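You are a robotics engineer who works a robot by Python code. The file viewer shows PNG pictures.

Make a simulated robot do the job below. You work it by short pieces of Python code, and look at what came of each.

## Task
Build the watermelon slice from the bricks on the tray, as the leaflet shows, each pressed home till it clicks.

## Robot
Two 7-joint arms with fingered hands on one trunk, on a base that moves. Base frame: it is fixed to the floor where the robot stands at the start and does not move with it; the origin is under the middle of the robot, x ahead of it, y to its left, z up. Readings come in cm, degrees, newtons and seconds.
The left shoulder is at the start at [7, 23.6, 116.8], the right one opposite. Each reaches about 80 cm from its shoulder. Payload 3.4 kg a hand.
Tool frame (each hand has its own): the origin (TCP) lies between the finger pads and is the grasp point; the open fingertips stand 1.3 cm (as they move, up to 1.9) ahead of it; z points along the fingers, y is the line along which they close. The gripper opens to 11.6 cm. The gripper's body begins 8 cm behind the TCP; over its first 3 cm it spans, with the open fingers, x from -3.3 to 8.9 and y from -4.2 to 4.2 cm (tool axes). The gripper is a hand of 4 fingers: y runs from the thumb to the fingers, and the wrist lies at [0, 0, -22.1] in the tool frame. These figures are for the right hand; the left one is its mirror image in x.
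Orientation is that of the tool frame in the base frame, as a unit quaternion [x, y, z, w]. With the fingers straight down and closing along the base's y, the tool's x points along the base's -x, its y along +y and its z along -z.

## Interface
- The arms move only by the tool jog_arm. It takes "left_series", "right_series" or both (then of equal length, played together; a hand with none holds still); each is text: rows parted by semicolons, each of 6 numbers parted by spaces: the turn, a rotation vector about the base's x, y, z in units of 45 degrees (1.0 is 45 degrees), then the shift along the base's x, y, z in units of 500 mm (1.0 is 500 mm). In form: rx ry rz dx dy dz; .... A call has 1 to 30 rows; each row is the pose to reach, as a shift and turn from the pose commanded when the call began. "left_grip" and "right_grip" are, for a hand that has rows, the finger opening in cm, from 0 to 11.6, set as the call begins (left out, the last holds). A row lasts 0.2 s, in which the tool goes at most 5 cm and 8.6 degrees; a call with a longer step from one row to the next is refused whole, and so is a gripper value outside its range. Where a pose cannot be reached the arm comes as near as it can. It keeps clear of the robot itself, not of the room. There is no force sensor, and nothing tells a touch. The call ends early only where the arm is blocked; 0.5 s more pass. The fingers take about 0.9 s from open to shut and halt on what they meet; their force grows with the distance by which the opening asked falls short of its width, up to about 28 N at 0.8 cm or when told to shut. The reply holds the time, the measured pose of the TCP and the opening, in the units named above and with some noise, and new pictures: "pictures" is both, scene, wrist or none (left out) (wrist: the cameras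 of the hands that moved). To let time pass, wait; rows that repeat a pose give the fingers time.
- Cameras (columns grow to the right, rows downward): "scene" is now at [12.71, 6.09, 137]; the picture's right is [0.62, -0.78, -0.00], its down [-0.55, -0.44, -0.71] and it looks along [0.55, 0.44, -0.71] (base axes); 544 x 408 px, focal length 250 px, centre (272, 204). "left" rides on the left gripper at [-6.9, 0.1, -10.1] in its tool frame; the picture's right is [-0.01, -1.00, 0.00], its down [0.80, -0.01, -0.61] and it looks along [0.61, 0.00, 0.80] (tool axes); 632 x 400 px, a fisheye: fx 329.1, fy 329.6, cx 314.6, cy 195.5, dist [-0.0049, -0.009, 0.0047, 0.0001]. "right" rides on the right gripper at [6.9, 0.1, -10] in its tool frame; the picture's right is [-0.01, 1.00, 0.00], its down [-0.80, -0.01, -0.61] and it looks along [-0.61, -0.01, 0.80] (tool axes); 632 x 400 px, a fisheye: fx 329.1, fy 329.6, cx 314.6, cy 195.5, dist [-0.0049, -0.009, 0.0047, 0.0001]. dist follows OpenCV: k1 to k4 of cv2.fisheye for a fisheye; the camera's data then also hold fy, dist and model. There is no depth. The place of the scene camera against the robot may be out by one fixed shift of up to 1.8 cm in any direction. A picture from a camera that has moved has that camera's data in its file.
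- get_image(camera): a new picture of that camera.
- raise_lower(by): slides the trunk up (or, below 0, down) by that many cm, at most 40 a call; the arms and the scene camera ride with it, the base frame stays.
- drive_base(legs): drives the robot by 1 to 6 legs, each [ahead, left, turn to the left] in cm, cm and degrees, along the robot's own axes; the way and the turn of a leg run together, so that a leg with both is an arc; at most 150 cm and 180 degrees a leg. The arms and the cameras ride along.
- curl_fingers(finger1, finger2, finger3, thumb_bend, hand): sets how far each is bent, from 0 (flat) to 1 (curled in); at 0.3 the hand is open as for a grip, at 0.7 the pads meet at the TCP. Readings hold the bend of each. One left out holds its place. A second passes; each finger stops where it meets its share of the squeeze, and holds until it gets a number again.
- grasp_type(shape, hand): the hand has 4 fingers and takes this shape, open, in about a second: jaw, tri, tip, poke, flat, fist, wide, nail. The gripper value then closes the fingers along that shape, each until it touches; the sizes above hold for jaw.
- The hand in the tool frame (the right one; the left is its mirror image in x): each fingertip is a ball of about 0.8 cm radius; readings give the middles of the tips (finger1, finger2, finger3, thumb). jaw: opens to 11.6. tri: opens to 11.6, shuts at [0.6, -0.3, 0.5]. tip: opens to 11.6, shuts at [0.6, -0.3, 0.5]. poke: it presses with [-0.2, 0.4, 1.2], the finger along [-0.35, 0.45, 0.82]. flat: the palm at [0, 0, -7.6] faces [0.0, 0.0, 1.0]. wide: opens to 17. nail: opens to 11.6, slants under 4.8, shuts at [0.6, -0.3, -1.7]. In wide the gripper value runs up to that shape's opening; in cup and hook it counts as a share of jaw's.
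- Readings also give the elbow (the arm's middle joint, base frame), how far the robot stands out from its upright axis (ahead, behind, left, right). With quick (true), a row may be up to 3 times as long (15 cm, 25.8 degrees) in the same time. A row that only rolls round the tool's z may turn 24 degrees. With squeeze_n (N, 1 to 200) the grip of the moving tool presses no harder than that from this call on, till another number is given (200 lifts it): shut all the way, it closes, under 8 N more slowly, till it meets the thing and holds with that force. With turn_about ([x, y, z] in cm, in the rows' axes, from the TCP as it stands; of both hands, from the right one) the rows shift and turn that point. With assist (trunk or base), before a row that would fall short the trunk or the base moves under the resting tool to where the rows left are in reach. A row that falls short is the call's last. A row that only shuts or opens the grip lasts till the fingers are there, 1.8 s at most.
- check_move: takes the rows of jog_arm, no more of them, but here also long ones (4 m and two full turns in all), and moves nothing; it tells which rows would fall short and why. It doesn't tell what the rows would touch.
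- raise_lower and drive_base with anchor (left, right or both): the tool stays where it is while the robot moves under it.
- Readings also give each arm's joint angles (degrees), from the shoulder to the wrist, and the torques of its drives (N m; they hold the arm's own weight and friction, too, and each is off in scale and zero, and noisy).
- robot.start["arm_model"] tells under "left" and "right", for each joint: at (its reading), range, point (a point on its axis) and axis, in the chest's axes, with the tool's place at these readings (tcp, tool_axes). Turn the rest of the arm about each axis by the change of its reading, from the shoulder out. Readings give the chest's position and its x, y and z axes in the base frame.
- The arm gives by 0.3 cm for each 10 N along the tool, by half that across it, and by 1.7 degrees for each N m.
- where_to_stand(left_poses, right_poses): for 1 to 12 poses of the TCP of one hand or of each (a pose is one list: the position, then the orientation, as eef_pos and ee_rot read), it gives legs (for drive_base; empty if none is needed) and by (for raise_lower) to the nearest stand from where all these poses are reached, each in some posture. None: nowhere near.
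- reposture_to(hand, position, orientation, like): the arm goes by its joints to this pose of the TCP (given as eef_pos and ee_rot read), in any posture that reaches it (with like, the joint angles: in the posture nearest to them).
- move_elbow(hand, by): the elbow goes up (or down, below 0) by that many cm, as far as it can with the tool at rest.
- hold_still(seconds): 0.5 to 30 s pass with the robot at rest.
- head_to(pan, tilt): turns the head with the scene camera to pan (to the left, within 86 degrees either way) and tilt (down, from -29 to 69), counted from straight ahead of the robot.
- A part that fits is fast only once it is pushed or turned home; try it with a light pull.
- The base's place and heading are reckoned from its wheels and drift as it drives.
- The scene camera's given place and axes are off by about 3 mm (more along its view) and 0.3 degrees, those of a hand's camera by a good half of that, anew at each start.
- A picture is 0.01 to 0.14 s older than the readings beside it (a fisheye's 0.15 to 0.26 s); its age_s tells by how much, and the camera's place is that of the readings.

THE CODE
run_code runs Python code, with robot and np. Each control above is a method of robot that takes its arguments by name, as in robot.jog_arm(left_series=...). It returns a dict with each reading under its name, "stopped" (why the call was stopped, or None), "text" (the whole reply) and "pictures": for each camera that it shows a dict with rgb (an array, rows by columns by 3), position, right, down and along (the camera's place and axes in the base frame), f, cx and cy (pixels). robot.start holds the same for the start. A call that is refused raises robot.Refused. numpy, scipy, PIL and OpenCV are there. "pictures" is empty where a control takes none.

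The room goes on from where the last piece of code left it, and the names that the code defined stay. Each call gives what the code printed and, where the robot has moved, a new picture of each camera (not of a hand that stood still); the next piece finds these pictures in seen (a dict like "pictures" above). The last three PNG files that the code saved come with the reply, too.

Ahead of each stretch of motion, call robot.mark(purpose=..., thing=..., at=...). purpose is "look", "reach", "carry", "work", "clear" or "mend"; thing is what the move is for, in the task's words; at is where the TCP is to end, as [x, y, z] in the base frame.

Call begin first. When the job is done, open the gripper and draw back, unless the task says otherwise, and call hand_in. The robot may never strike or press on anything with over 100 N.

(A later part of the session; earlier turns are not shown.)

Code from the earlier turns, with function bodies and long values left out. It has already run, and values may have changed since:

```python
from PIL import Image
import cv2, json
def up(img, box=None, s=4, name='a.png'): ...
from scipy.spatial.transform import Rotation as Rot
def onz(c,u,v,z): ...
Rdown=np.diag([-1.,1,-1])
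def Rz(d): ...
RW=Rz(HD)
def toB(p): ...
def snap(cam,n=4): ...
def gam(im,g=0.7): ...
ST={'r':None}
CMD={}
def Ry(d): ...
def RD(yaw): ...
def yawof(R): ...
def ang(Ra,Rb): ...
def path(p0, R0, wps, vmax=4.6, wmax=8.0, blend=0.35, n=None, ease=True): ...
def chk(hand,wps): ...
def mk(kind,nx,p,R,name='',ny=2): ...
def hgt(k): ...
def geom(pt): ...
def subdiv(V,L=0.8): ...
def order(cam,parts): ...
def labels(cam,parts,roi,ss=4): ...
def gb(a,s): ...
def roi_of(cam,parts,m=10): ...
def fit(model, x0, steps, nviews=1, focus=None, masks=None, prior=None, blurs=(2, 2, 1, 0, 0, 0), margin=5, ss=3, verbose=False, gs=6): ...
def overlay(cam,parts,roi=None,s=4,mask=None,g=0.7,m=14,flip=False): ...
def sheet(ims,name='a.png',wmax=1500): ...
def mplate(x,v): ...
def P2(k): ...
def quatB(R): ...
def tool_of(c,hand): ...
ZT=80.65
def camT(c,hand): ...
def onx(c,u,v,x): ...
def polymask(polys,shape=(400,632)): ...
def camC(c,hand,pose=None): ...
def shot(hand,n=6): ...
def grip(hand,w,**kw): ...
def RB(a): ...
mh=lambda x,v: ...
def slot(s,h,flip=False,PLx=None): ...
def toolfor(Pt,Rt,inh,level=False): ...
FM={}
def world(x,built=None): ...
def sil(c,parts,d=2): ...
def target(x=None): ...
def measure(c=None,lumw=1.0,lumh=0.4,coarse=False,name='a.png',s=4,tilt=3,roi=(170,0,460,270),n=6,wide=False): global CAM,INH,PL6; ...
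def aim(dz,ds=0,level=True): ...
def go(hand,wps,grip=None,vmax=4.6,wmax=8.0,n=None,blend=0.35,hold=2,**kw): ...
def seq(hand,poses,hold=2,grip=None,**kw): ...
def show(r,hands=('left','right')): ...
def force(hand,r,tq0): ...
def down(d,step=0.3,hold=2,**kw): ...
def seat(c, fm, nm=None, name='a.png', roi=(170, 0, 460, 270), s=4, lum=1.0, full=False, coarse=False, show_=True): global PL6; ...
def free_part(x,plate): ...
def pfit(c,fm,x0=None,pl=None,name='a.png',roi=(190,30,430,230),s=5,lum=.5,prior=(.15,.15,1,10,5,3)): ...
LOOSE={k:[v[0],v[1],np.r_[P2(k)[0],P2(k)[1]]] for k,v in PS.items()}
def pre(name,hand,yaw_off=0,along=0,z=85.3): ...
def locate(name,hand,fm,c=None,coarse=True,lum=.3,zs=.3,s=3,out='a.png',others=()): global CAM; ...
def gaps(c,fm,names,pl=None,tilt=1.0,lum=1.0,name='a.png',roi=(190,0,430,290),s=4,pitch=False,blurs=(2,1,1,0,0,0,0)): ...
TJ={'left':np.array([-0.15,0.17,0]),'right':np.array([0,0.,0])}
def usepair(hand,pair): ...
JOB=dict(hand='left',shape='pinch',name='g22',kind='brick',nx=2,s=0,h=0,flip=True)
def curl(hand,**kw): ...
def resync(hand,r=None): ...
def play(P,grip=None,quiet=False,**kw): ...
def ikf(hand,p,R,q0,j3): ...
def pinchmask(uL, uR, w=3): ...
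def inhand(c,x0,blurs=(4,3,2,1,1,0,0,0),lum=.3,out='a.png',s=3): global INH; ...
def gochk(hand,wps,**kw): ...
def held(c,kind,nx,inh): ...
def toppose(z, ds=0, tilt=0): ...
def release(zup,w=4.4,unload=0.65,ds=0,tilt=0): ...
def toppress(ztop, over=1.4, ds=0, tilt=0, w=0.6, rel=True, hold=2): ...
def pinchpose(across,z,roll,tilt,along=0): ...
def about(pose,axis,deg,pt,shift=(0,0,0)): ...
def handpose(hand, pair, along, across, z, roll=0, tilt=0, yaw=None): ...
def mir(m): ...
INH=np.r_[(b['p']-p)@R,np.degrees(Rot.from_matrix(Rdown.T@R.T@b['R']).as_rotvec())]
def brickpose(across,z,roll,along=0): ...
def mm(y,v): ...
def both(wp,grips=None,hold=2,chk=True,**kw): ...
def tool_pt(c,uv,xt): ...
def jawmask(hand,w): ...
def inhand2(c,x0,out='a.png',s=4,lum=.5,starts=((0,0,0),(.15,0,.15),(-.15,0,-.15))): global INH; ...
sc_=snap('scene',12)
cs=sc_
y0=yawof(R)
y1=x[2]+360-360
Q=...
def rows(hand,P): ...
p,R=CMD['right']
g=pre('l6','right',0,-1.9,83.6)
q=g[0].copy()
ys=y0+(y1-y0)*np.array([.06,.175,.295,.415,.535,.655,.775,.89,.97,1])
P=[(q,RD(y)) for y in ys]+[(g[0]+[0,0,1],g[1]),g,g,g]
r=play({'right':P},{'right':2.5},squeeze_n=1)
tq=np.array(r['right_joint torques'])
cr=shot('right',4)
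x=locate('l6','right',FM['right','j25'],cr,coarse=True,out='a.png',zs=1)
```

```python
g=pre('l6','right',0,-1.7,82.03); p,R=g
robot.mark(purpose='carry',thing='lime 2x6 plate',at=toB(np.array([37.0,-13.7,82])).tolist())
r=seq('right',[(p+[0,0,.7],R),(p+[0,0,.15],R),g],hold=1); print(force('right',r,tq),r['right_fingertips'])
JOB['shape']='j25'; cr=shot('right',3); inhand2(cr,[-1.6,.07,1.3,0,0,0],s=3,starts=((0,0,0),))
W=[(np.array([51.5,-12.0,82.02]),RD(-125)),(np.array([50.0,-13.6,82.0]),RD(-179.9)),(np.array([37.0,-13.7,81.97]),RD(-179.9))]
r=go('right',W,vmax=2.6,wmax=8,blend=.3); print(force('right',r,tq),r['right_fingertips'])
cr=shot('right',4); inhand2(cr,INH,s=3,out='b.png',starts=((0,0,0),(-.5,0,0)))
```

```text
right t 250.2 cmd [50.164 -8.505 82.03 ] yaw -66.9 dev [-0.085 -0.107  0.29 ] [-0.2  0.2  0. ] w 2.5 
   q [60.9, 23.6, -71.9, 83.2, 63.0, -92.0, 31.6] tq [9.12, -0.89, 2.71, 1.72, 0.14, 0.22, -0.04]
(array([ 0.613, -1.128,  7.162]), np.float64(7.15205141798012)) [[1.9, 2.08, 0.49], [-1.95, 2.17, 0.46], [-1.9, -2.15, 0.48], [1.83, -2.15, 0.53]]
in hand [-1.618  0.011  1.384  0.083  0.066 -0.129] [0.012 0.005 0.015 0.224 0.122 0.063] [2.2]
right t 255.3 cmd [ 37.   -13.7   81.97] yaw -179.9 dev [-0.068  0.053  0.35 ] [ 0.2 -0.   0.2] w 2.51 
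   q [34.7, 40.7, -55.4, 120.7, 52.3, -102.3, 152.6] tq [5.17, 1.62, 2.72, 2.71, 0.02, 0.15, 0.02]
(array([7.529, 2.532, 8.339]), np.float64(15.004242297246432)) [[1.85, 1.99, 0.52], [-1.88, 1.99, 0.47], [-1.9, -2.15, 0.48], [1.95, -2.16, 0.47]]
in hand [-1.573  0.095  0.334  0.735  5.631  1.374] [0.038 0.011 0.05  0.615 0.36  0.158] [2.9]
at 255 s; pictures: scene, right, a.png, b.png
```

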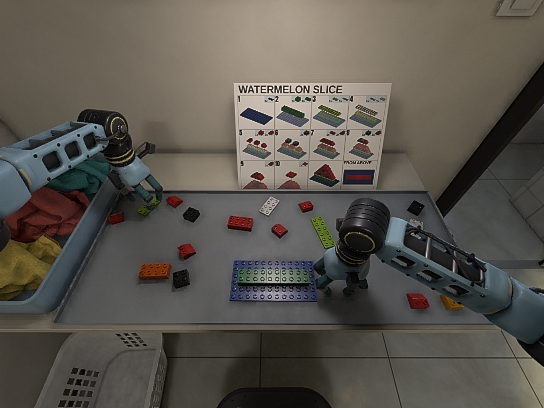

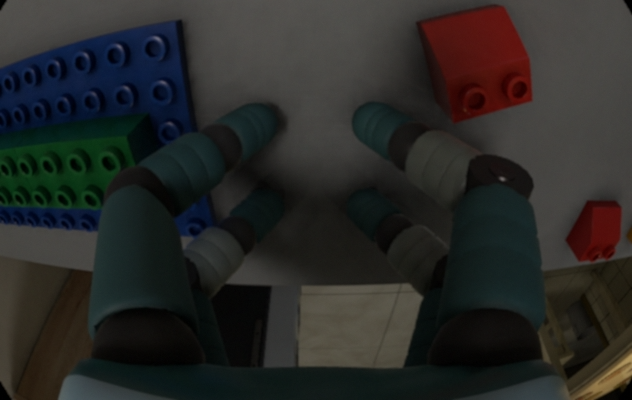

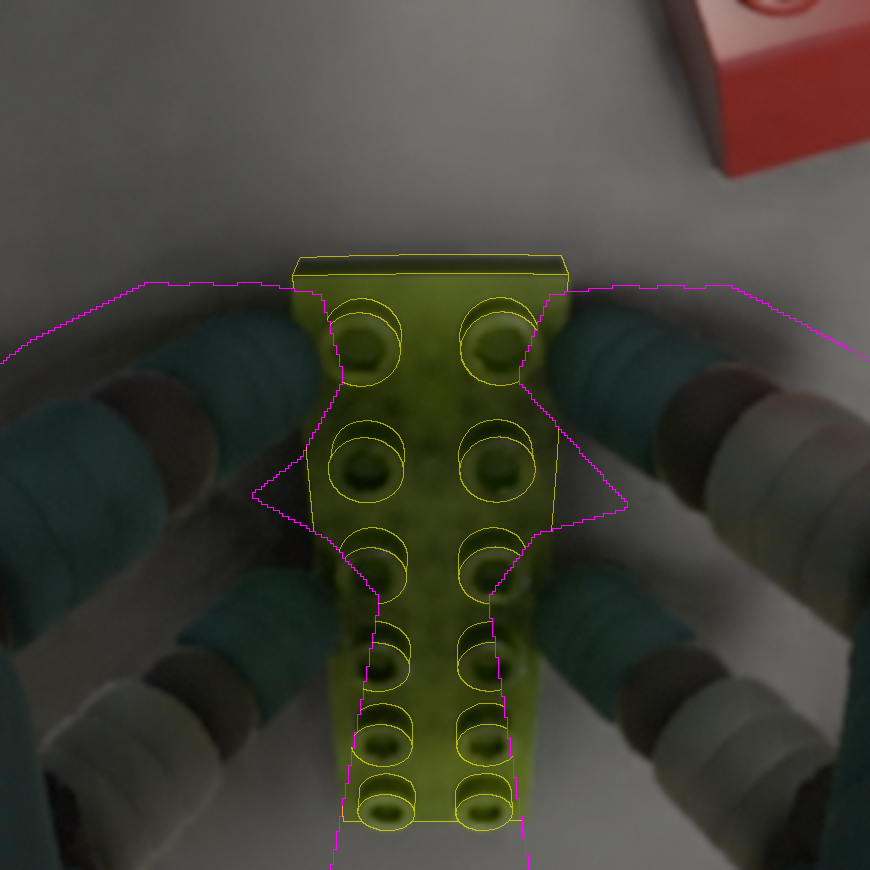

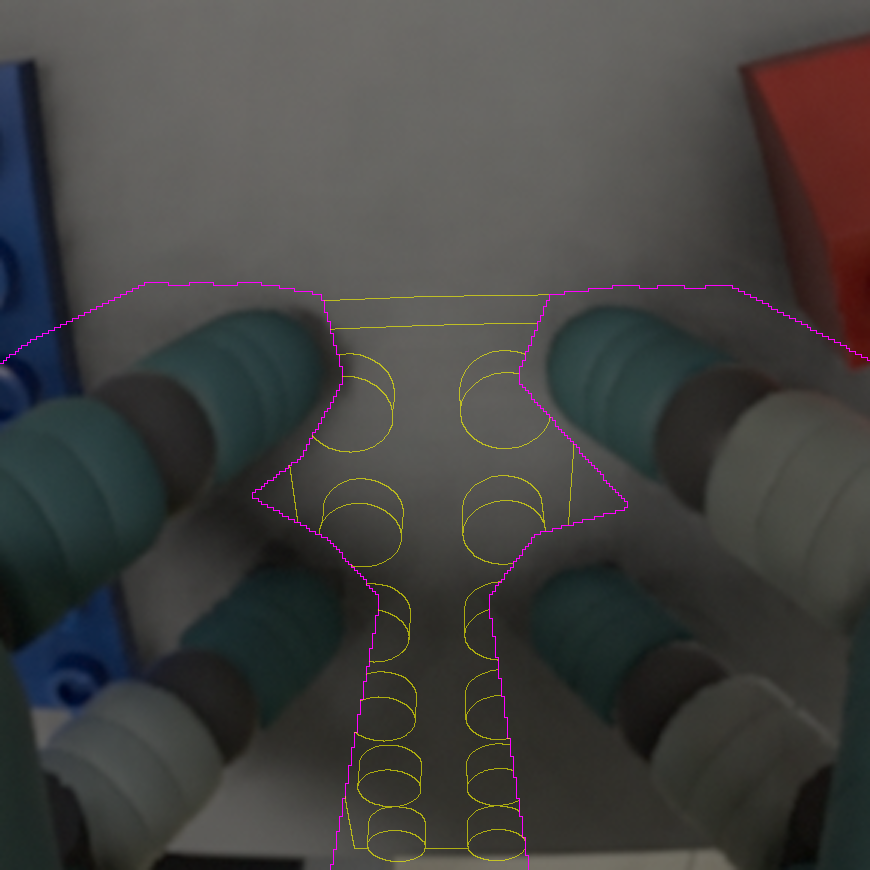

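```python
cs=snap('scene',8); cr=shot('right',8)
f=fit(lambda y,v:(cs,[mk('plate',6,[y[0],y[1],ZT],y[2])]),[51.5,-12,15],[.1,.1,1],blurs=(2,1,1,0,0),lum=.3); print(f['x'],f['rms'])
A=overlay(cs,[mk('plate',6,[f['x'][0],f['x'][1],ZT],f['x'][2])],roi=(290,190,390,280),s=8)
B=cv2.resize(gam(cr['rgb'],.5)[255:305,220:420],None,fx=4,fy=8,interpolation=cv2.INTER_CUBIC)
Image.fromarray(np.vstack([A,B])).save('a.png')
print(cr['f32'][276:292,330:370].mean(1).round(0).tolist())
print(cs['f32'][318:338,200:230].mean(1).round(0).tolist())
print(cr['position'],cs['position'])
for v in (282,284,286): print(v,onz(cr,350,v,80.7))
```

```text
[ 50.915 -13.113  16.266] [5.9]
[[27.0, 27.0, 23.0], [28.0, 27.0, 23.0], [28.0, 27.0, 23.0], [28.0, 27.0, 24.0], [29.0, 28.0, 24.0], [29.0, 28.0, 24.0], [28.0, 27.0, 23.0], [29.0, 28.0, 23.0], [40.0, 38.0, 33.0], [62.0, 59.0, 52.0], [78.0, 75.0, 66.0], [85.0, 81.0, 71.0], [86.0, 82.0, 71.0], [85.0, 82.0, 71.0], [85.0, 81.0, 71.0], [85.0, 81.0, 71.0]]
[[90.0, 89.0, 88.0], [89.0, 89.0, 88.0], [89.0, 88.0, 88.0], [90.0, 89.0, 89.0], [98.0, 97.0, 96.0], [41.0, 39.0, 36.0], [58.0, 54.0, 48.0], [96.0, 90.0, 83.0], [97.0, 91.0, 81.0], [98.0, 91.0, 81.0], [100.0, 93.0, 82.0], [94.0, 88.0, 77.0], [56.0, 51.0, 41.0], [61.0, 56.0, 46.0], [61.0, 57.0, 48.0], [62.0, 59.0, 50.0], [62.0, 59.0, 51.0], [62.0, 59.0, 51.0], [63.0, 60.0, 52.0], [63.0, 60.0, 52.0]]
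[ 43.87  -13.808  92.02 ] [ 14.094   0.216 136.29 ]
282 [ 29.167 -15.667  80.7  ]
284 [ 28.98  -15.681  80.7  ]
286 [ 28.791 -15.694  80.7  ]
at 255 s; pictures: a.png
```

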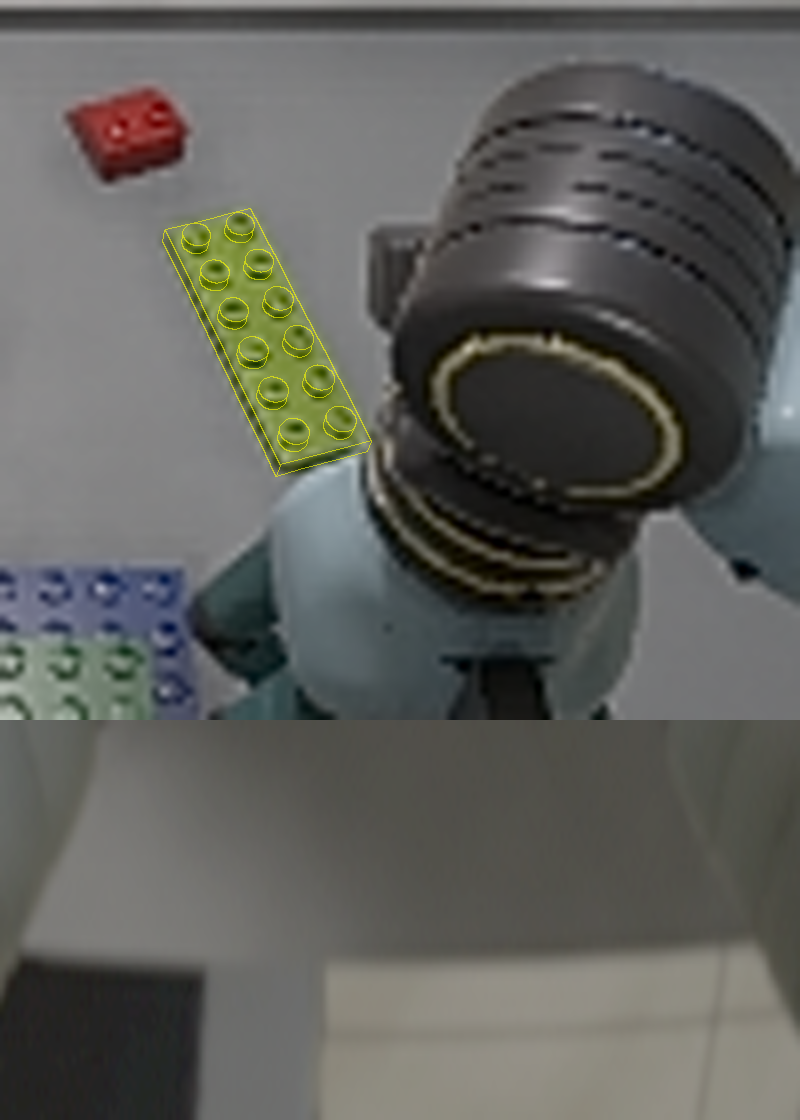

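```python
LOOSE['l6'][2]=np.array([51.1,-13.1,16.3])
g=pre('l6','right',-180,3.85,83.9); p,R=CMD['right']
robot.mark(purpose='mend',thing='lime 2x6 plate',at=toB(g[0]).tolist())
r=go('right',[(p+[1,0,2.2],R),(g[0]+[-2,0,.3],g[1]),g],grip=3.6,squeeze_n=200,hold=0)
r=curl('right',finger1=.675,thumb_bend=.675); tq=np.array(r['right_joint torques'])
cr=shot('right',4); up(gam(cr['rgb']),(170,0,460,290),3,'b.png')
FM['right','cage']=jawmask('right',3.4)|(jawmask('right',.6)*(np.arange(400)<172)[:,None]).astype(np.uint8)
x=locate('l6','right',FM['right','cage'],cr,coarse=True,out='a.png',zs=1)
```

```text
right t 257.1 cmd [ 54.699 -11.975  83.9  ] yaw -163.7 dev [-0.192 -0.063  0.07 ] [-0.2  0.2 -0.1] w 3.53 
   q [57.3, 19.9, -57.6, 73.1, 54.6, -97.8, 115.6] tq [12.65, -0.09, 4.32, 3.78, -0.06, 0.28, 0.1]
right t 258.0 cmd [ 54.699 -11.975  83.9  ] yaw -163.7 dev [-0.176 -0.047  0.04 ] [ 0.   0.  -0.1] w 1.02 
   q [57.2, 20.0, -57.6, 73.2, 54.5, -97.7, 115.7] tq [13.85, -0.68, 4.14, 3.55, -0.01, 0.19, 0.02]
   tips [[1.83, 1.27, 0.46], [-1.89, 2.57, 0.58], [-1.94, -2.49, 0.53], [1.92, -1.26, 0.49]] [0.67, 0.58, 0.58, 0.67]
locate l6 [ 51.626 -12.655  16.312  81.024] moved [0.526 0.445 0.012] [1.8]
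at 258 s; pictures: scene, right, b.png, a.png
```

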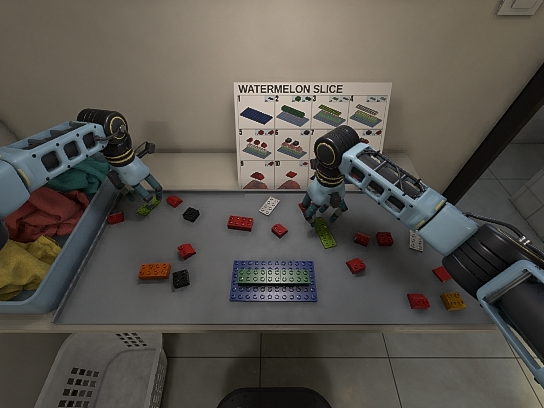

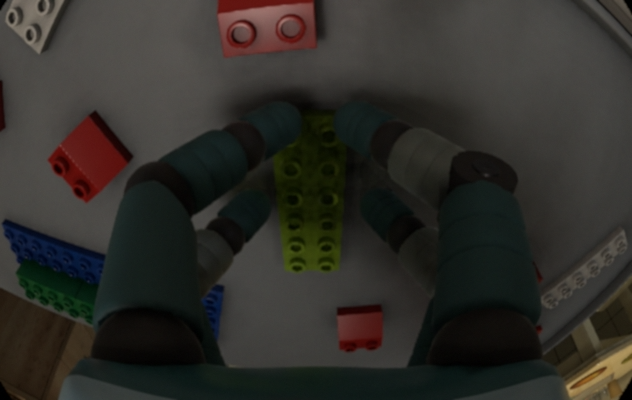

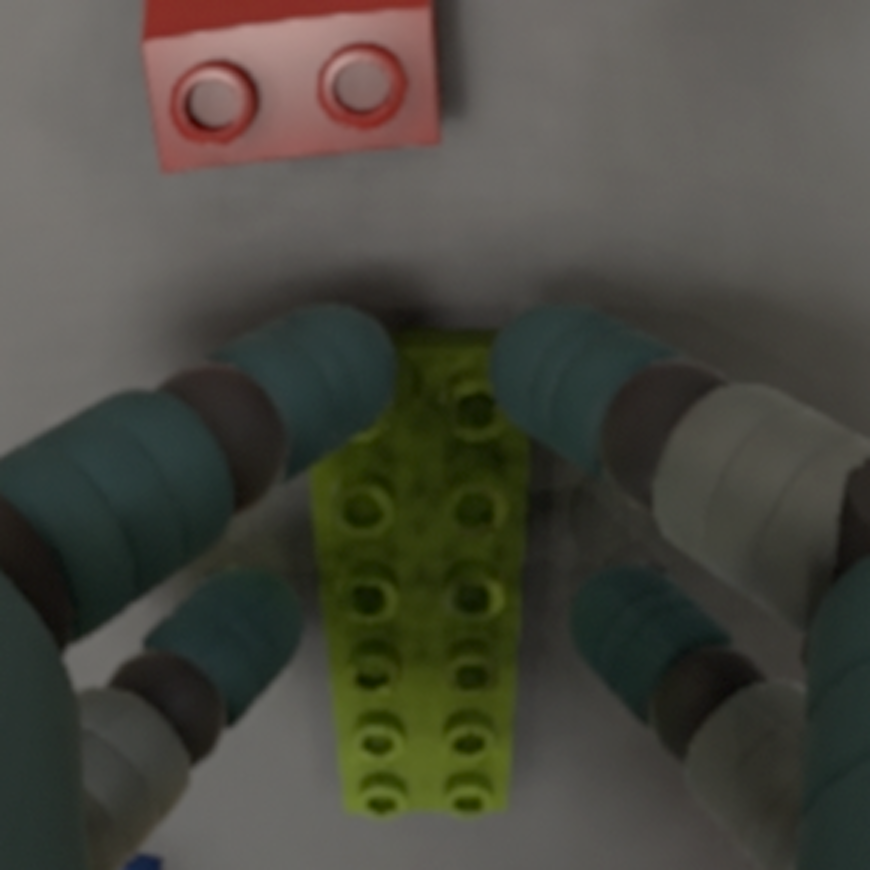

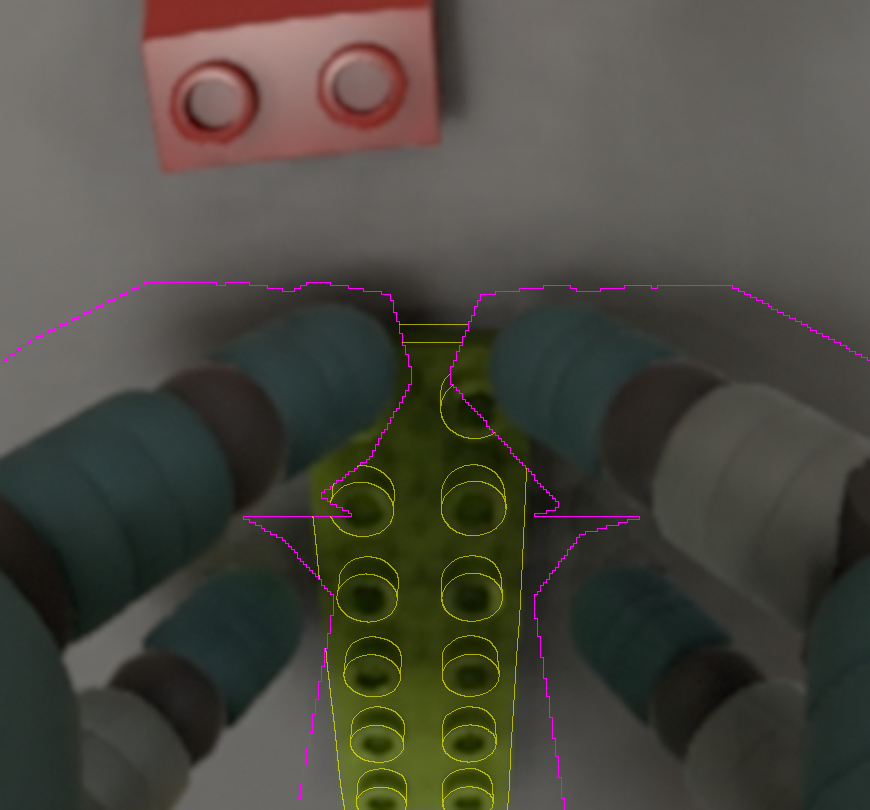

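```python
def cagepose(hand,c,yaw,z,L,gap=.8):
    R=RD(yaw-(180 if hand=='right' else 0)); return np.r_[c,z]+Rz(yaw)[:,0]*(L/2+gap-1.9)-R@TJ[hand],R
x=LOOSE['l6'][2]; g=cagepose('right',x[:2],x[2],82.17,9.57,1.1)
W=[(g[0]+[0,0,1.2],g[1]),g]
robot.mark(purpose='carry',thing='lime 2x6 plate',at=toB(cagepose('right',[31.8,-13.7],0,82.25,9.57)[0]).tolist())
P=[(g[0]+[0,0,1.1],g[1]),(g[0]+[0,0,.3],g[1]),g]+path(*g,[cagepose('right',[48.5,-13.4],0,82.17,9.57),cagepose('right',[31.8,-13.7],0,82.25,9.57)],vmax=2.0,wmax=5,blend=.3)
r=seq('right',P,hold=2); print(r['right_fingertips'])
JOB['shape']='cage'; cr=shot('right',4); inhand2(cr,[-3.6,.07,1.25,0,0,0],s=3,starts=((0,0,0),(-.4,0,0)))
```

```text
right t 261.9 cmd [ 35.405 -13.63   82.25 ] yaw -180.0 dev [-0.189 -0.094 -0.07 ] [ 0.2 -0.3  0.1] w 1.0 
   q [33.8, 42.4, -56.2, 124.5, 52.2, -102.2, 155.3] tq [6.25, 1.45, 3.35, 3.14, 0.12, -0.12, 0.01]
[[1.83, 1.27, 0.46], [-1.89, 2.57, 0.58], [-1.94, -2.49, 0.53], [1.92, -1.26, 0.49]]
in hand [-3.812  0.597  1.832  6.312  8.496  5.859] [0.056 0.024 0.071 1.264 0.561 0.42 ] [4.1]
at 262 s; pictures: scene, right, a.png
```

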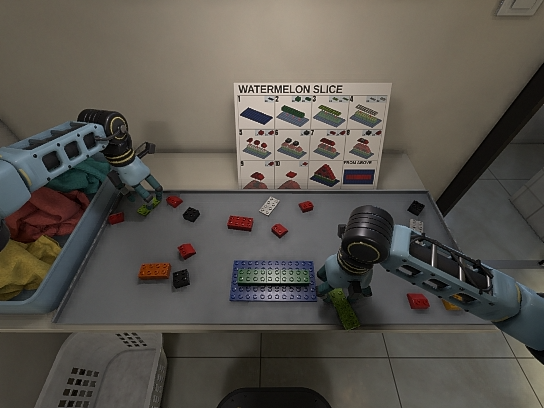

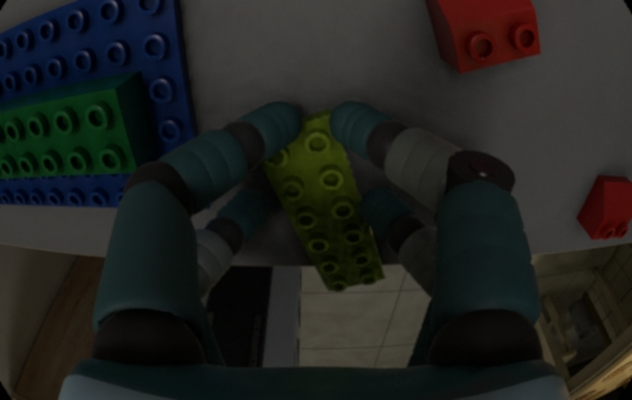

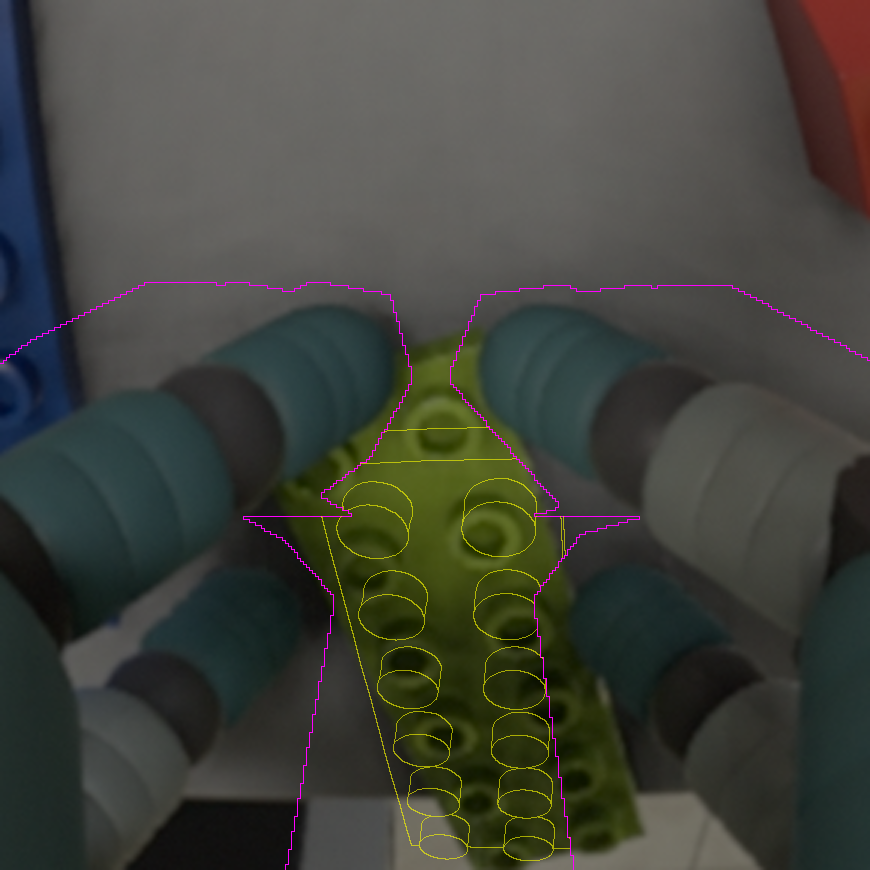

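```python
FM['right','cage']=polymask([[(303,124),(298,104),(280,98),(120,165),(80,400),(225,400),(235,255),(273,215),(270,190),(250,186),(215,205),(205,192),(262,168),(298,146)],[(328,124),(334,104),(352,98),(520,160),(560,400),(400,400),(395,255),(357,212),(360,190),(378,186),(410,200),(420,190),(370,166),(334,146)],[(0,355),(632,355),(632,400),(0,400)]])
inhand2(cr,[-3.2,.9,1.25,0,0,22],s=3,starts=((0,0,0),(-.4,0,0),(.3,.3,0)))
H=held(cr,'plate',6,INH); print(H['p'],np.degrees(np.arctan2(H['R'][1,0],H['R'][0,0])))
def edge_x(c,z,us=range(180,460,12),v0=215,v1=330):
    g=c['f32'].sum(2); out=[]
    for u_ in us:
        col=g[v0:v1,u_-2:u_+3].mean(1); d=np.abs(np.gradient(col)); out.append((u_,d))
    return out
for u_ in (240,255,290,305,392):
    col=cr['f32'][255:278,u_-3:u_+4].sum(2).mean(1); d=np.abs(np.diff(col)); i=d.argmax(); w=d[max(i-2,0):i+3]; v=255.5+(w*np.arange(max(i-2,0),i+3)).sum()/w.sum()
    print(u_,v,onz(cr,u_,v,H['p'][2]))
```

```text
in hand [-2.818  0.805  0.951 -6.388  3.732 17.917] [0.056 0.015 0.06  0.91  0.474 0.236] [4.1]
[ 32.587 -14.435  81.299] -162.29046037994055
240 265.51752917415433 [29.346 -9.726 81.299]
255 265.9934390804901 [ 29.338 -10.529  81.299]
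290 265.5306841386268 [ 29.412 -12.361  81.299]
305 265.6015915856683 [ 29.409 -13.13   81.299]
392 264.2207585553907 [ 29.381 -17.646  81.299]
at 262 s; pictures: a.png
```

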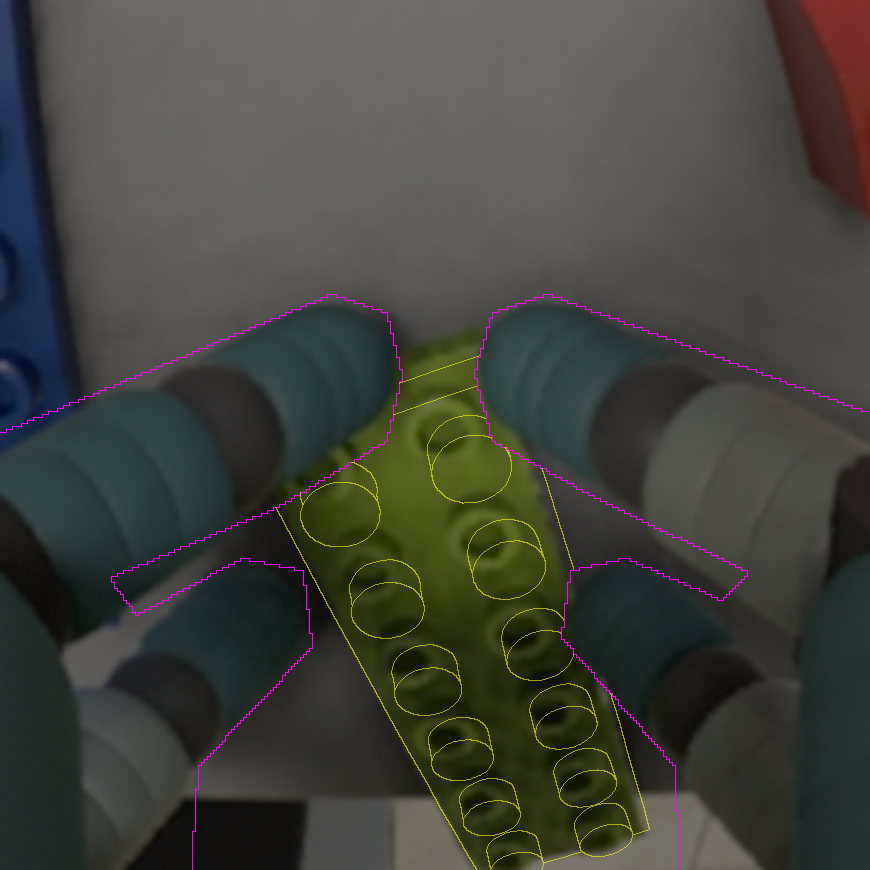

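```python
def locate2(name,hand,fm,c,z0,starts=((0,0,0),(.4,0,0),(-.4,0,0)),zs=.15,out='a.png',roi=(170,0,460,320),s=3,lum=.4):
    k,nx,x=LOOSE[name]; best=None
    m=lambda y,v:(c,[mk(k,nx,[y[0],y[1],y[3]],y[2])])
    for d in starts:
        f=fit(m,np.r_[x+np.array(d),z0],[.03,.03,.5,.05],masks=[fm],blurs=(4,3,2,1,1,1,0,0,0),prior=[3,3,20,zs],lum=lum)
        if best is None or f['rms'][0]<best['rms'][0]: best=f
    f=best; print('locate',name,f['x'],'moved',f['x'][:3]-x,f['rms']); LOOSE[name][2]=f['x'][:3].copy()
    if out: Image.fromarray(overlay(c,m(f['x'],0)[1],roi=roi,s=s,mask=fm)).save(out)
    return f['x']
LOOSE['l6'][2]=np.array([32.6,-14.4,18.])
x=locate2('l6','right',FM['right','cage'],cr,81.0,zs=.05)
def edgept(c,u_,z,v0,v1):
    col=c['f32'][v0:v1,u_-3:u_+4].sum(2).mean(1); d=np.abs(np.diff(col)); i=d.argmax(); lo=max(i-2,0); w=d[lo:i+3]; v=v0+.5+(w*np.arange(lo,lo+len(w))).sum()/w.sum()
    return onz(c,u_,v,z)
print([edgept(cr,u_,x[3],255,278).round(2).tolist() for u_ in (240,255,290,305,392)])
```

```text
locate l6 [ 32.703 -14.286  18.676  80.976] moved [0.103 0.114 0.676] [3.4]
[[28.97, -9.61, 80.98], [28.96, -10.43, 80.98], [29.03, -12.32, 80.98], [29.03, -13.11, 80.98], [29.0, -17.76, 80.98]]
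at 262 s; pictures: a.png
```

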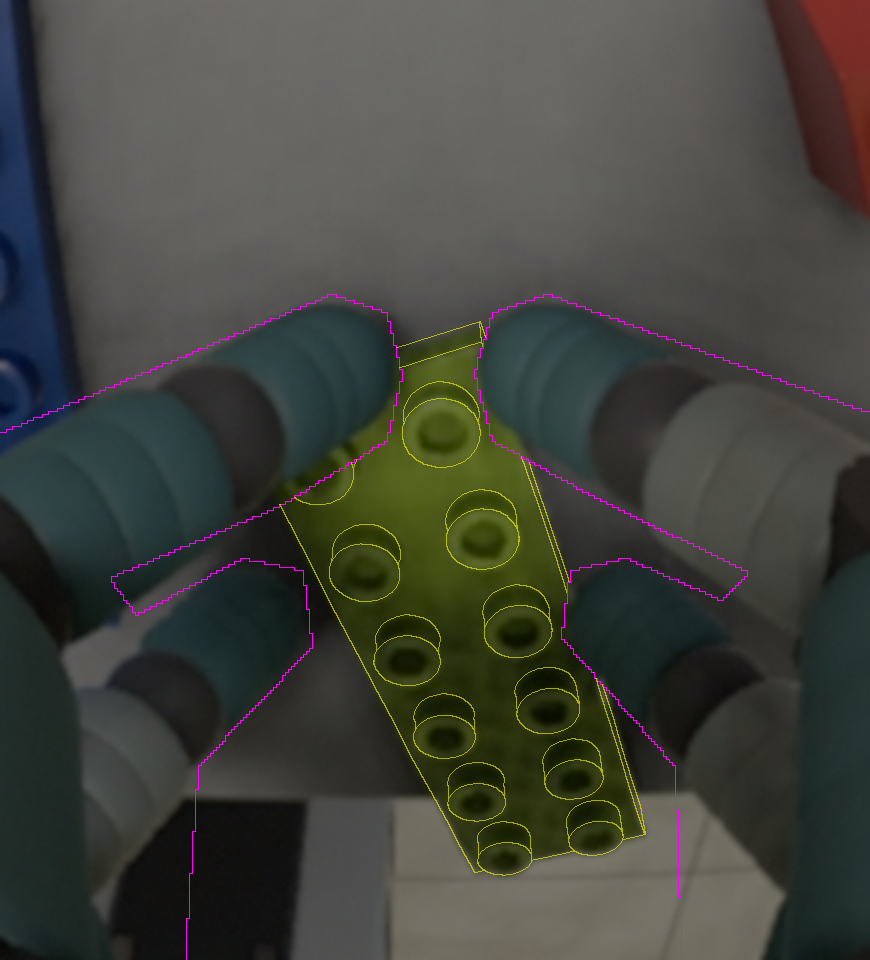

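```python
p,R=CMD['right']; XE=29.0
robot.mark(purpose='carry',thing='lime 2x6 plate',at=toB(p+[-2.8,0,0]).tolist())
r=go('right',[(p+[-2.8,0,0],R)],vmax=.9,hold=2)
cr=shot('right',4); LOOSE['l6'][2]=LOOSE['l6'][2]+[-2.8,0,0]
x=locate2('l6','right',FM['right','cage'],cr,80.98,zs=.05)
print([edgept(cr,u_,x[3],225,250).round(2).tolist() for u_ in (280,290,300)])
```

```text
right t 263.5 cmd [ 32.605 -13.63   82.25 ] yaw -180.0 dev [-0.095 -0.061  0.11 ] [ 0.2 -0.1  0.1] w 1.01 
   q [30.9, 44.5, -56.8, 130.1, 51.0, -102.7, 158.5] tq [4.65, 1.42, 2.72, 3.06, 0.12, -0.1, 0.04]
locate l6 [ 29.895 -14.306  18.84   80.903] moved [-0.008 -0.02   0.163] [3.8]
[[29.0, -12.01, 80.9], [29.02, -12.48, 80.9], [27.95, -12.91, 80.9]]
at 264 s; pictures: scene, right, a.png
```

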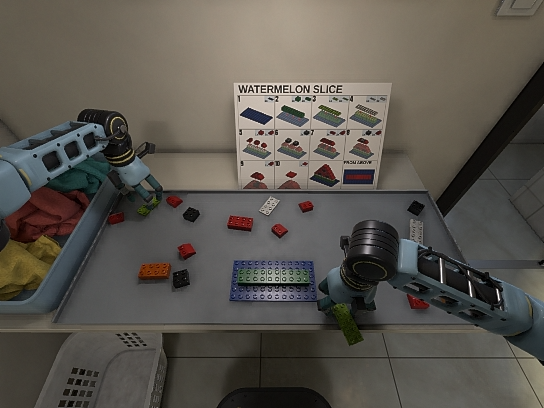

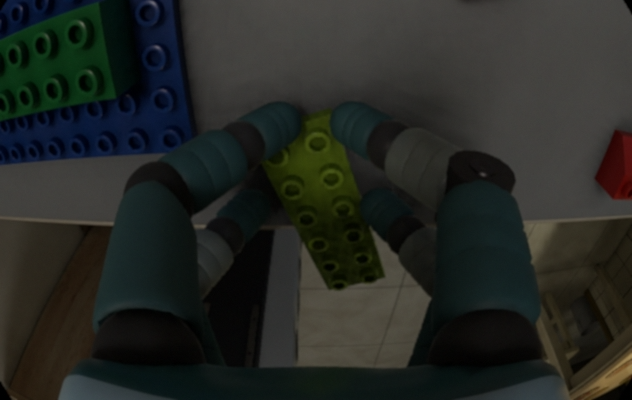

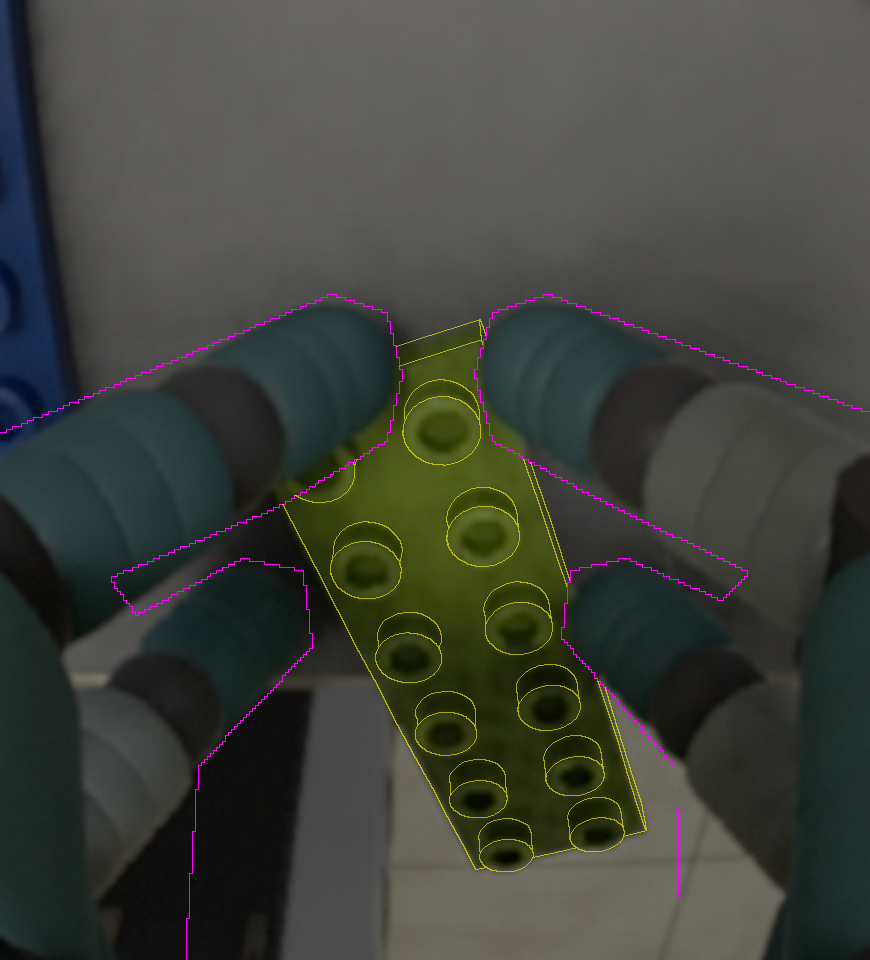

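```python
TJ['right']=np.array([.35,.07,0]); BZ={'right':.42,'left':.35}
def pinchat(hand,c,yaw,a,zc,pair=1):
    # the pair's ball centres at height zc, a cm from the part's middle along yaw; camera toward yaw
    R=RD(yaw-(180 if hand=='right' else 0)); sg=1 if hand=='right' else -1
    return np.r_[c,zc]+Rz(yaw)[:,0]*a-R@(TJ[hand]+[{1:1.9,0:0,2:-1.9}[pair]*sg,0,.5-BZ[hand]]),R
x=LOOSE['l6'][2]; p,R=CMD['right']; g=pinchat('right',x[:2],x[2],-3.3,80.9+.22)
robot.mark(purpose='reach',thing='lime 2x6 plate',at=toB(g[0]).tolist())
print(g[0],robot.check_move(right_series=rows('right',[(p+[0,0,1.6],R),(np.r_[g[0][:2],83.8],g[1]),g]))['text'][:200])
r=seq('right',[(p+[.15,0,.6],R),(p+[.15,0,1.7],R)],hold=0,quiet=True)
r=go('right',[(np.r_[g[0][:2],83.9],g[1])],grip=4.4,vmax=3,hold=2); tq=np.array(r['right_joint torques'])
cr=shot('right',4); x=locate2('l6','right',FM['right','jawopen'],cr,80.9,zs=.05,starts=((0,0,0),),roi=(170,0,460,290))
```

```text
[ 24.62  -16.032  81.2  ] right hand would fall short: row 2 (row 2: joint 4 at its end (1 is at the shoulder); short by 1.9 cm and 4.0 degrees; the last pose is in reach with the trunk moved by 5.0 cm; with assist the robot l
right t 265.6 cmd [ 24.62  -16.032  83.9  ] yaw -161.2 dev [1.699 0.449 0.08 ] [ 0.1  0.1 -4.1] w 4.34 
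   q [28.0, 54.3, -58.6, 144.2, 52.2, -101.6, 151.2] tq [4.4, 1.8, 3.27, 3.84, 0.04, 0.13, -0.04]
  > right hand out of reach, approached as far as the arm can: row 3 (row 3: joint 4 at its end (1 is at the shoulder); short by 0.6 cm and 1.0 degrees)
right t 265.6 cmd [ 24.62  -16.032  83.9  ] yaw -161.2 dev [1.699 0.449 0.08 ] [ 0.1  0.1 -4.1] w 4.34 
   q [28.0, 54.3, -58.6, 144.2, 52.2, -101.6, 151.2] tq [4.4, 1.8, 3.27, 3.84, 0.04, 0.13, -0.04]
  > right hand out of reach, approached as far as the arm can: row 3 (row 3: joint 4 at its end (1 is at the shoulder); short by 0.6 cm and 1.0 degrees)
Traceback (most recent call last):
  File "code146", line 10, in <module>
    r=go('right',[(np.r_[g[0][:2],83.9],g[1])],grip=4.4,vmax=3,hold=2); tq=np.array(r['right_joint torques'])
  File "code35", line 4, in go
    return play({hand:P},None if grip is None else {hand:grip},**kw)
  File "code55", line 10, in play
    raise RuntimeError('move fell short')
RuntimeError: move fell short
at 266 s; pictures: scene, right
```

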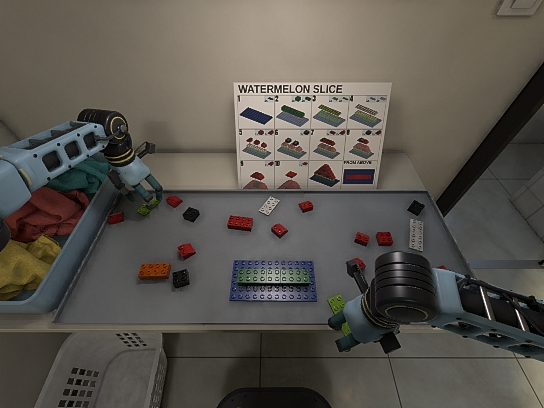

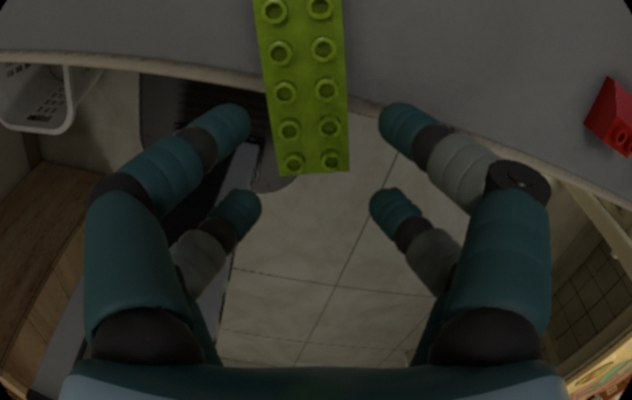

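```python
r=ST['r']; tq=np.array(r['right_joint torques'])
cr=shot('right',4); x=locate2('l6','right',FM['right','jawopen'],cr,80.9,zs=.15,starts=((0,0,0),(.3,0,0),(-.3,0,0)),roi=(170,0,460,290))
print([edgept(cr,u_,x[3],v0,v0+14).round(2).tolist() for u_,v0 in ((200,60),(240,69),(365,94))])
def pinchat(hand,c,yaw,a,zc,pair=1,tilt=0):
    # the pair's ball centres at height zc, a cm from the part's middle along yaw; camera toward yaw; tilt>0 lowers the near pair
    sg=1 if hand=='right' else -1; R=RD(yaw-(180 if hand=='right' else 0))@Ry(-tilt*sg)
    return np.r_[c,zc]+Rz(yaw)[:,0]*a-R@(TJ[hand]+[{1:1.9,0:0,2:-1.9}[pair]*sg,0,.5-BZ[hand]]),R
g=pinchat('right',x[:2],x[2],-3.3,x[3]+.22,tilt=12); print(g[0],g[1][:,2])
Q=path(*CMD['right'],[(g[0]+[0,0,2],g[1]),g],vmax=1.2,wmax=5)
print(robot.check_move(right_series=rows('right',Q))['text'][:300])
```

```text
locate l6 [ 29.66  -14.328  19.007  81.11 ] moved [-0.236 -0.022  0.167] [3.0]
[[28.67, -10.16, 81.11], [28.86, -11.86, 81.11], [28.87, -17.13, 81.11]]
[ 24.452 -16.048  81.876] [-0.197 -0.068 -0.978]
every row is in reach
right fingertips at the last pose, as now bent (base frame): [[47.3, 23.5, 80.9], [44.3, 21.4, 81.7], [40.8, 26.2, 81.7], [43.8, 28.4, 80.9]]
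at 266 s; pictures: scene, a.png
```

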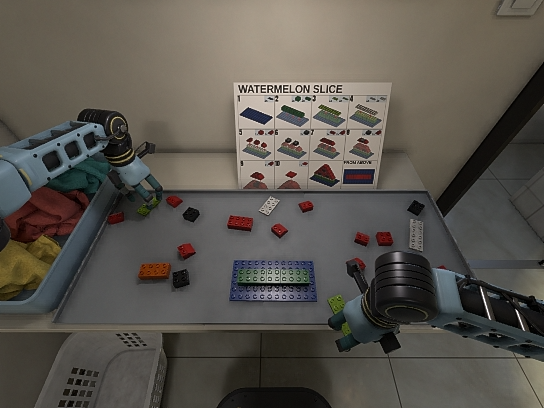

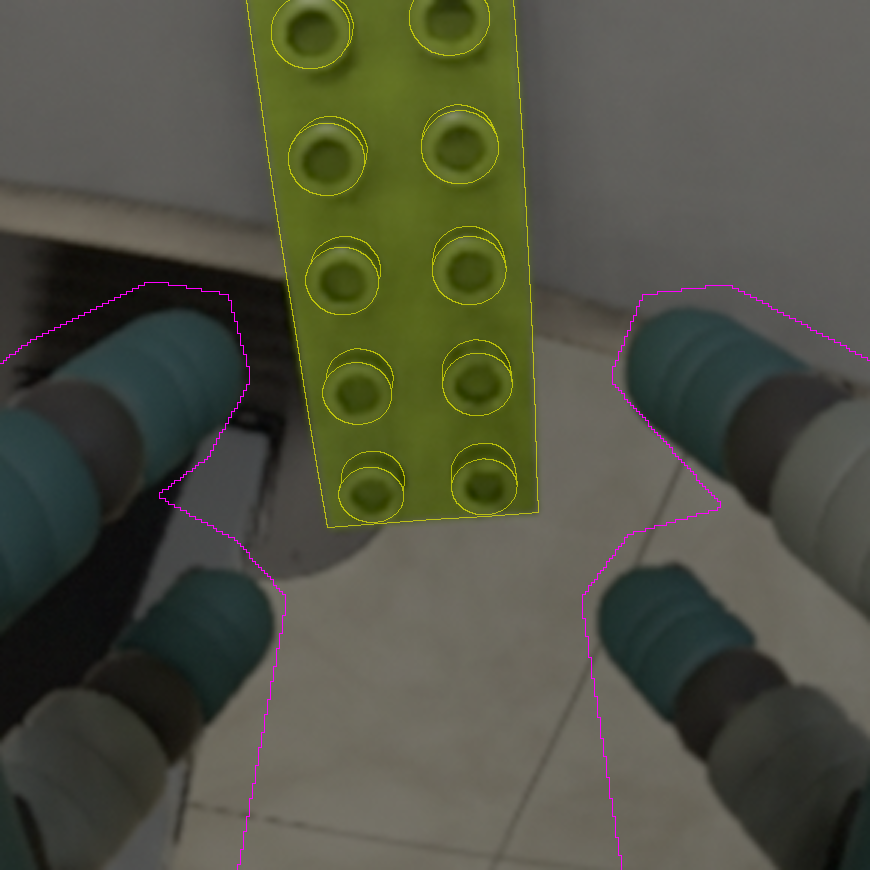

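```python
robot.mark(purpose='reach',thing='lime 2x6 plate',at=toB(g[0]).tolist())
r=seq('right',Q,hold=2); print(r['right_fingertips']); tq=np.array(r['right_joint torques'])
cr=shot('right',4); x=locate2('l6','right',FM['right','jawopen'],cr,x[3],zs=.3,starts=((0,0,0),(.3,0,0),(-.3,0,0)),roi=(170,0,460,290))
g2=pinchat('right',x[:2],x[2],-3.3,x[3]+.22,tilt=12); print(g2[0]-g[0])
```

```text
right t 267.3 cmd [ 24.452 -16.048  81.876] yaw -161.0 dev [-0.03  -0.006 -0.166] [-0.2  0.1  0.1] w 4.34 
   q [28.7, 49.8, -60.8, 136.3, 59.1, -106.7, 145.9] tq [5.15, 2.67, 3.54, 3.51, 0.03, 0.11, -0.04]
[[1.88, 3.02, 0.42], [-1.93, 2.94, 0.47], [-1.93, -3.02, 0.53], [1.87, -2.98, 0.5]]
locate l6 [ 29.814 -14.312  18.663  80.952] moved [ 0.154  0.016 -0.344] [2.8]
[ 0.144  0.047 -0.159]
at 267 s; pictures: scene, right, a.png
```

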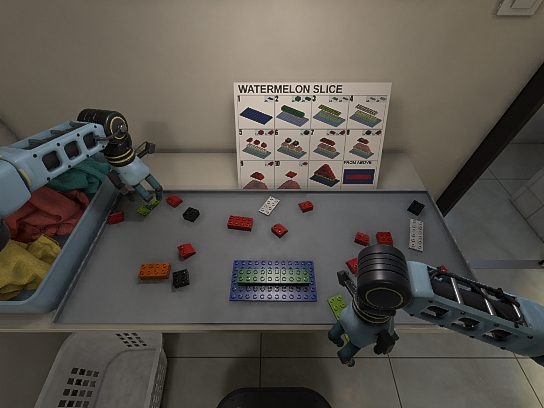

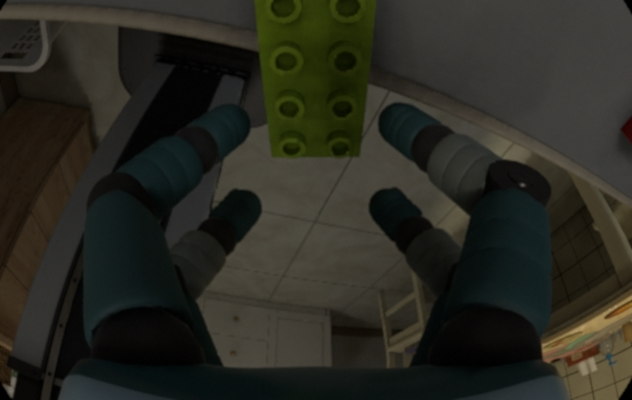

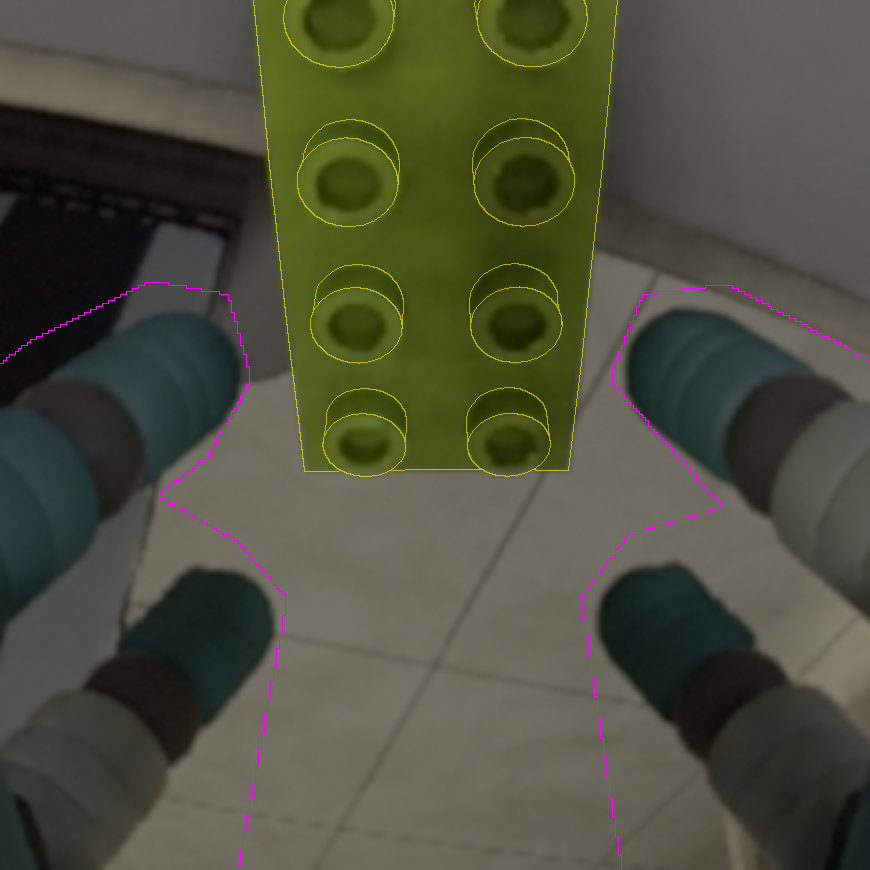

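```python
g=pinchat('right',x[:2],x[2],-3.15,x[3]+.15,tilt=12)
r=seq('right',[g],hold=0,quiet=True)
r=play({'right':[g]*5},{'right':0},squeeze_n=8); print(force('right',r,tq),r['right_fingertips'])
cr=shot('right',4); up(gam(cr['rgb']),(170,0,460,290),3,'b.png')
FM['right','pinch']=polymask([[(281,124),(276,104),(260,97),(110,160),(80,400),(230,400),(240,262),(316,230),(316,186),(262,184),(225,200),(212,186),(255,160),(276,144)],[(352,124),(357,104),(373,97),(520,155),(560,400),(400,400),(392,262),(316,230),(316,186),(370,184),(405,200),(418,186),(378,160),(357,144)],[(0,355),(632,355),(632,400),(0,400)]])
JOB['shape']='pinch'; H=mk('plate',6,[x[0],x[1],x[3]],x[2]); pt,Rt_=CMD['right']
x0=np.r_[Rt_.T@(H['p']-pt),0,0,0]; print(x0)
def inh_of(hand,P,Rw):
    pt,Rt_=CMD[hand]; M=Rdown.T@Rt_.T@Rw
    if M[0,0]<0: M=M@Rz(180)
    return np.r_[Rt_.T@(P-pt),np.degrees(Rot.from_matrix(M).as_rotvec())]
x0=inh_of('right',H['p'],H['R']); print(x0); inhand2(cr,x0,s=3,starts=((0,0,0),(.2,0,.2)))
```

```text
right t 270.1 cmd [ 24.738 -15.953  81.648] yaw -161.3 dev [ 0.128 -0.016 -0.038] [-0.1  0.1  0. ] w 0.0 
   q [28.7, 49.4, -60.8, 135.4, 58.9, -106.5, 145.9] tq [5.93, 2.0, 3.36, 3.91, 0.04, 0.08, -0.09]
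(array([-0.142, -1.025, -1.714]), np.float64(-2.4349214852065293)) [[1.9, 0.68, 0.51], [-1.97, 0.53, 0.37], [-1.96, -0.54, 0.38], [1.98, -0.45, 0.4]]
[ 5.362  0.07  -0.428  0.     0.     0.   ]
[ 5.362  0.07  -0.428 -0.    12.    -0.   ]
in hand [  5.163  -0.104   0.535 -27.4     4.42  -10.57 ] [0.018 0.008 0.047 0.523 0.607 0.226] [3.9]
at 270 s; pictures: scene, right, b.png, a.png
```

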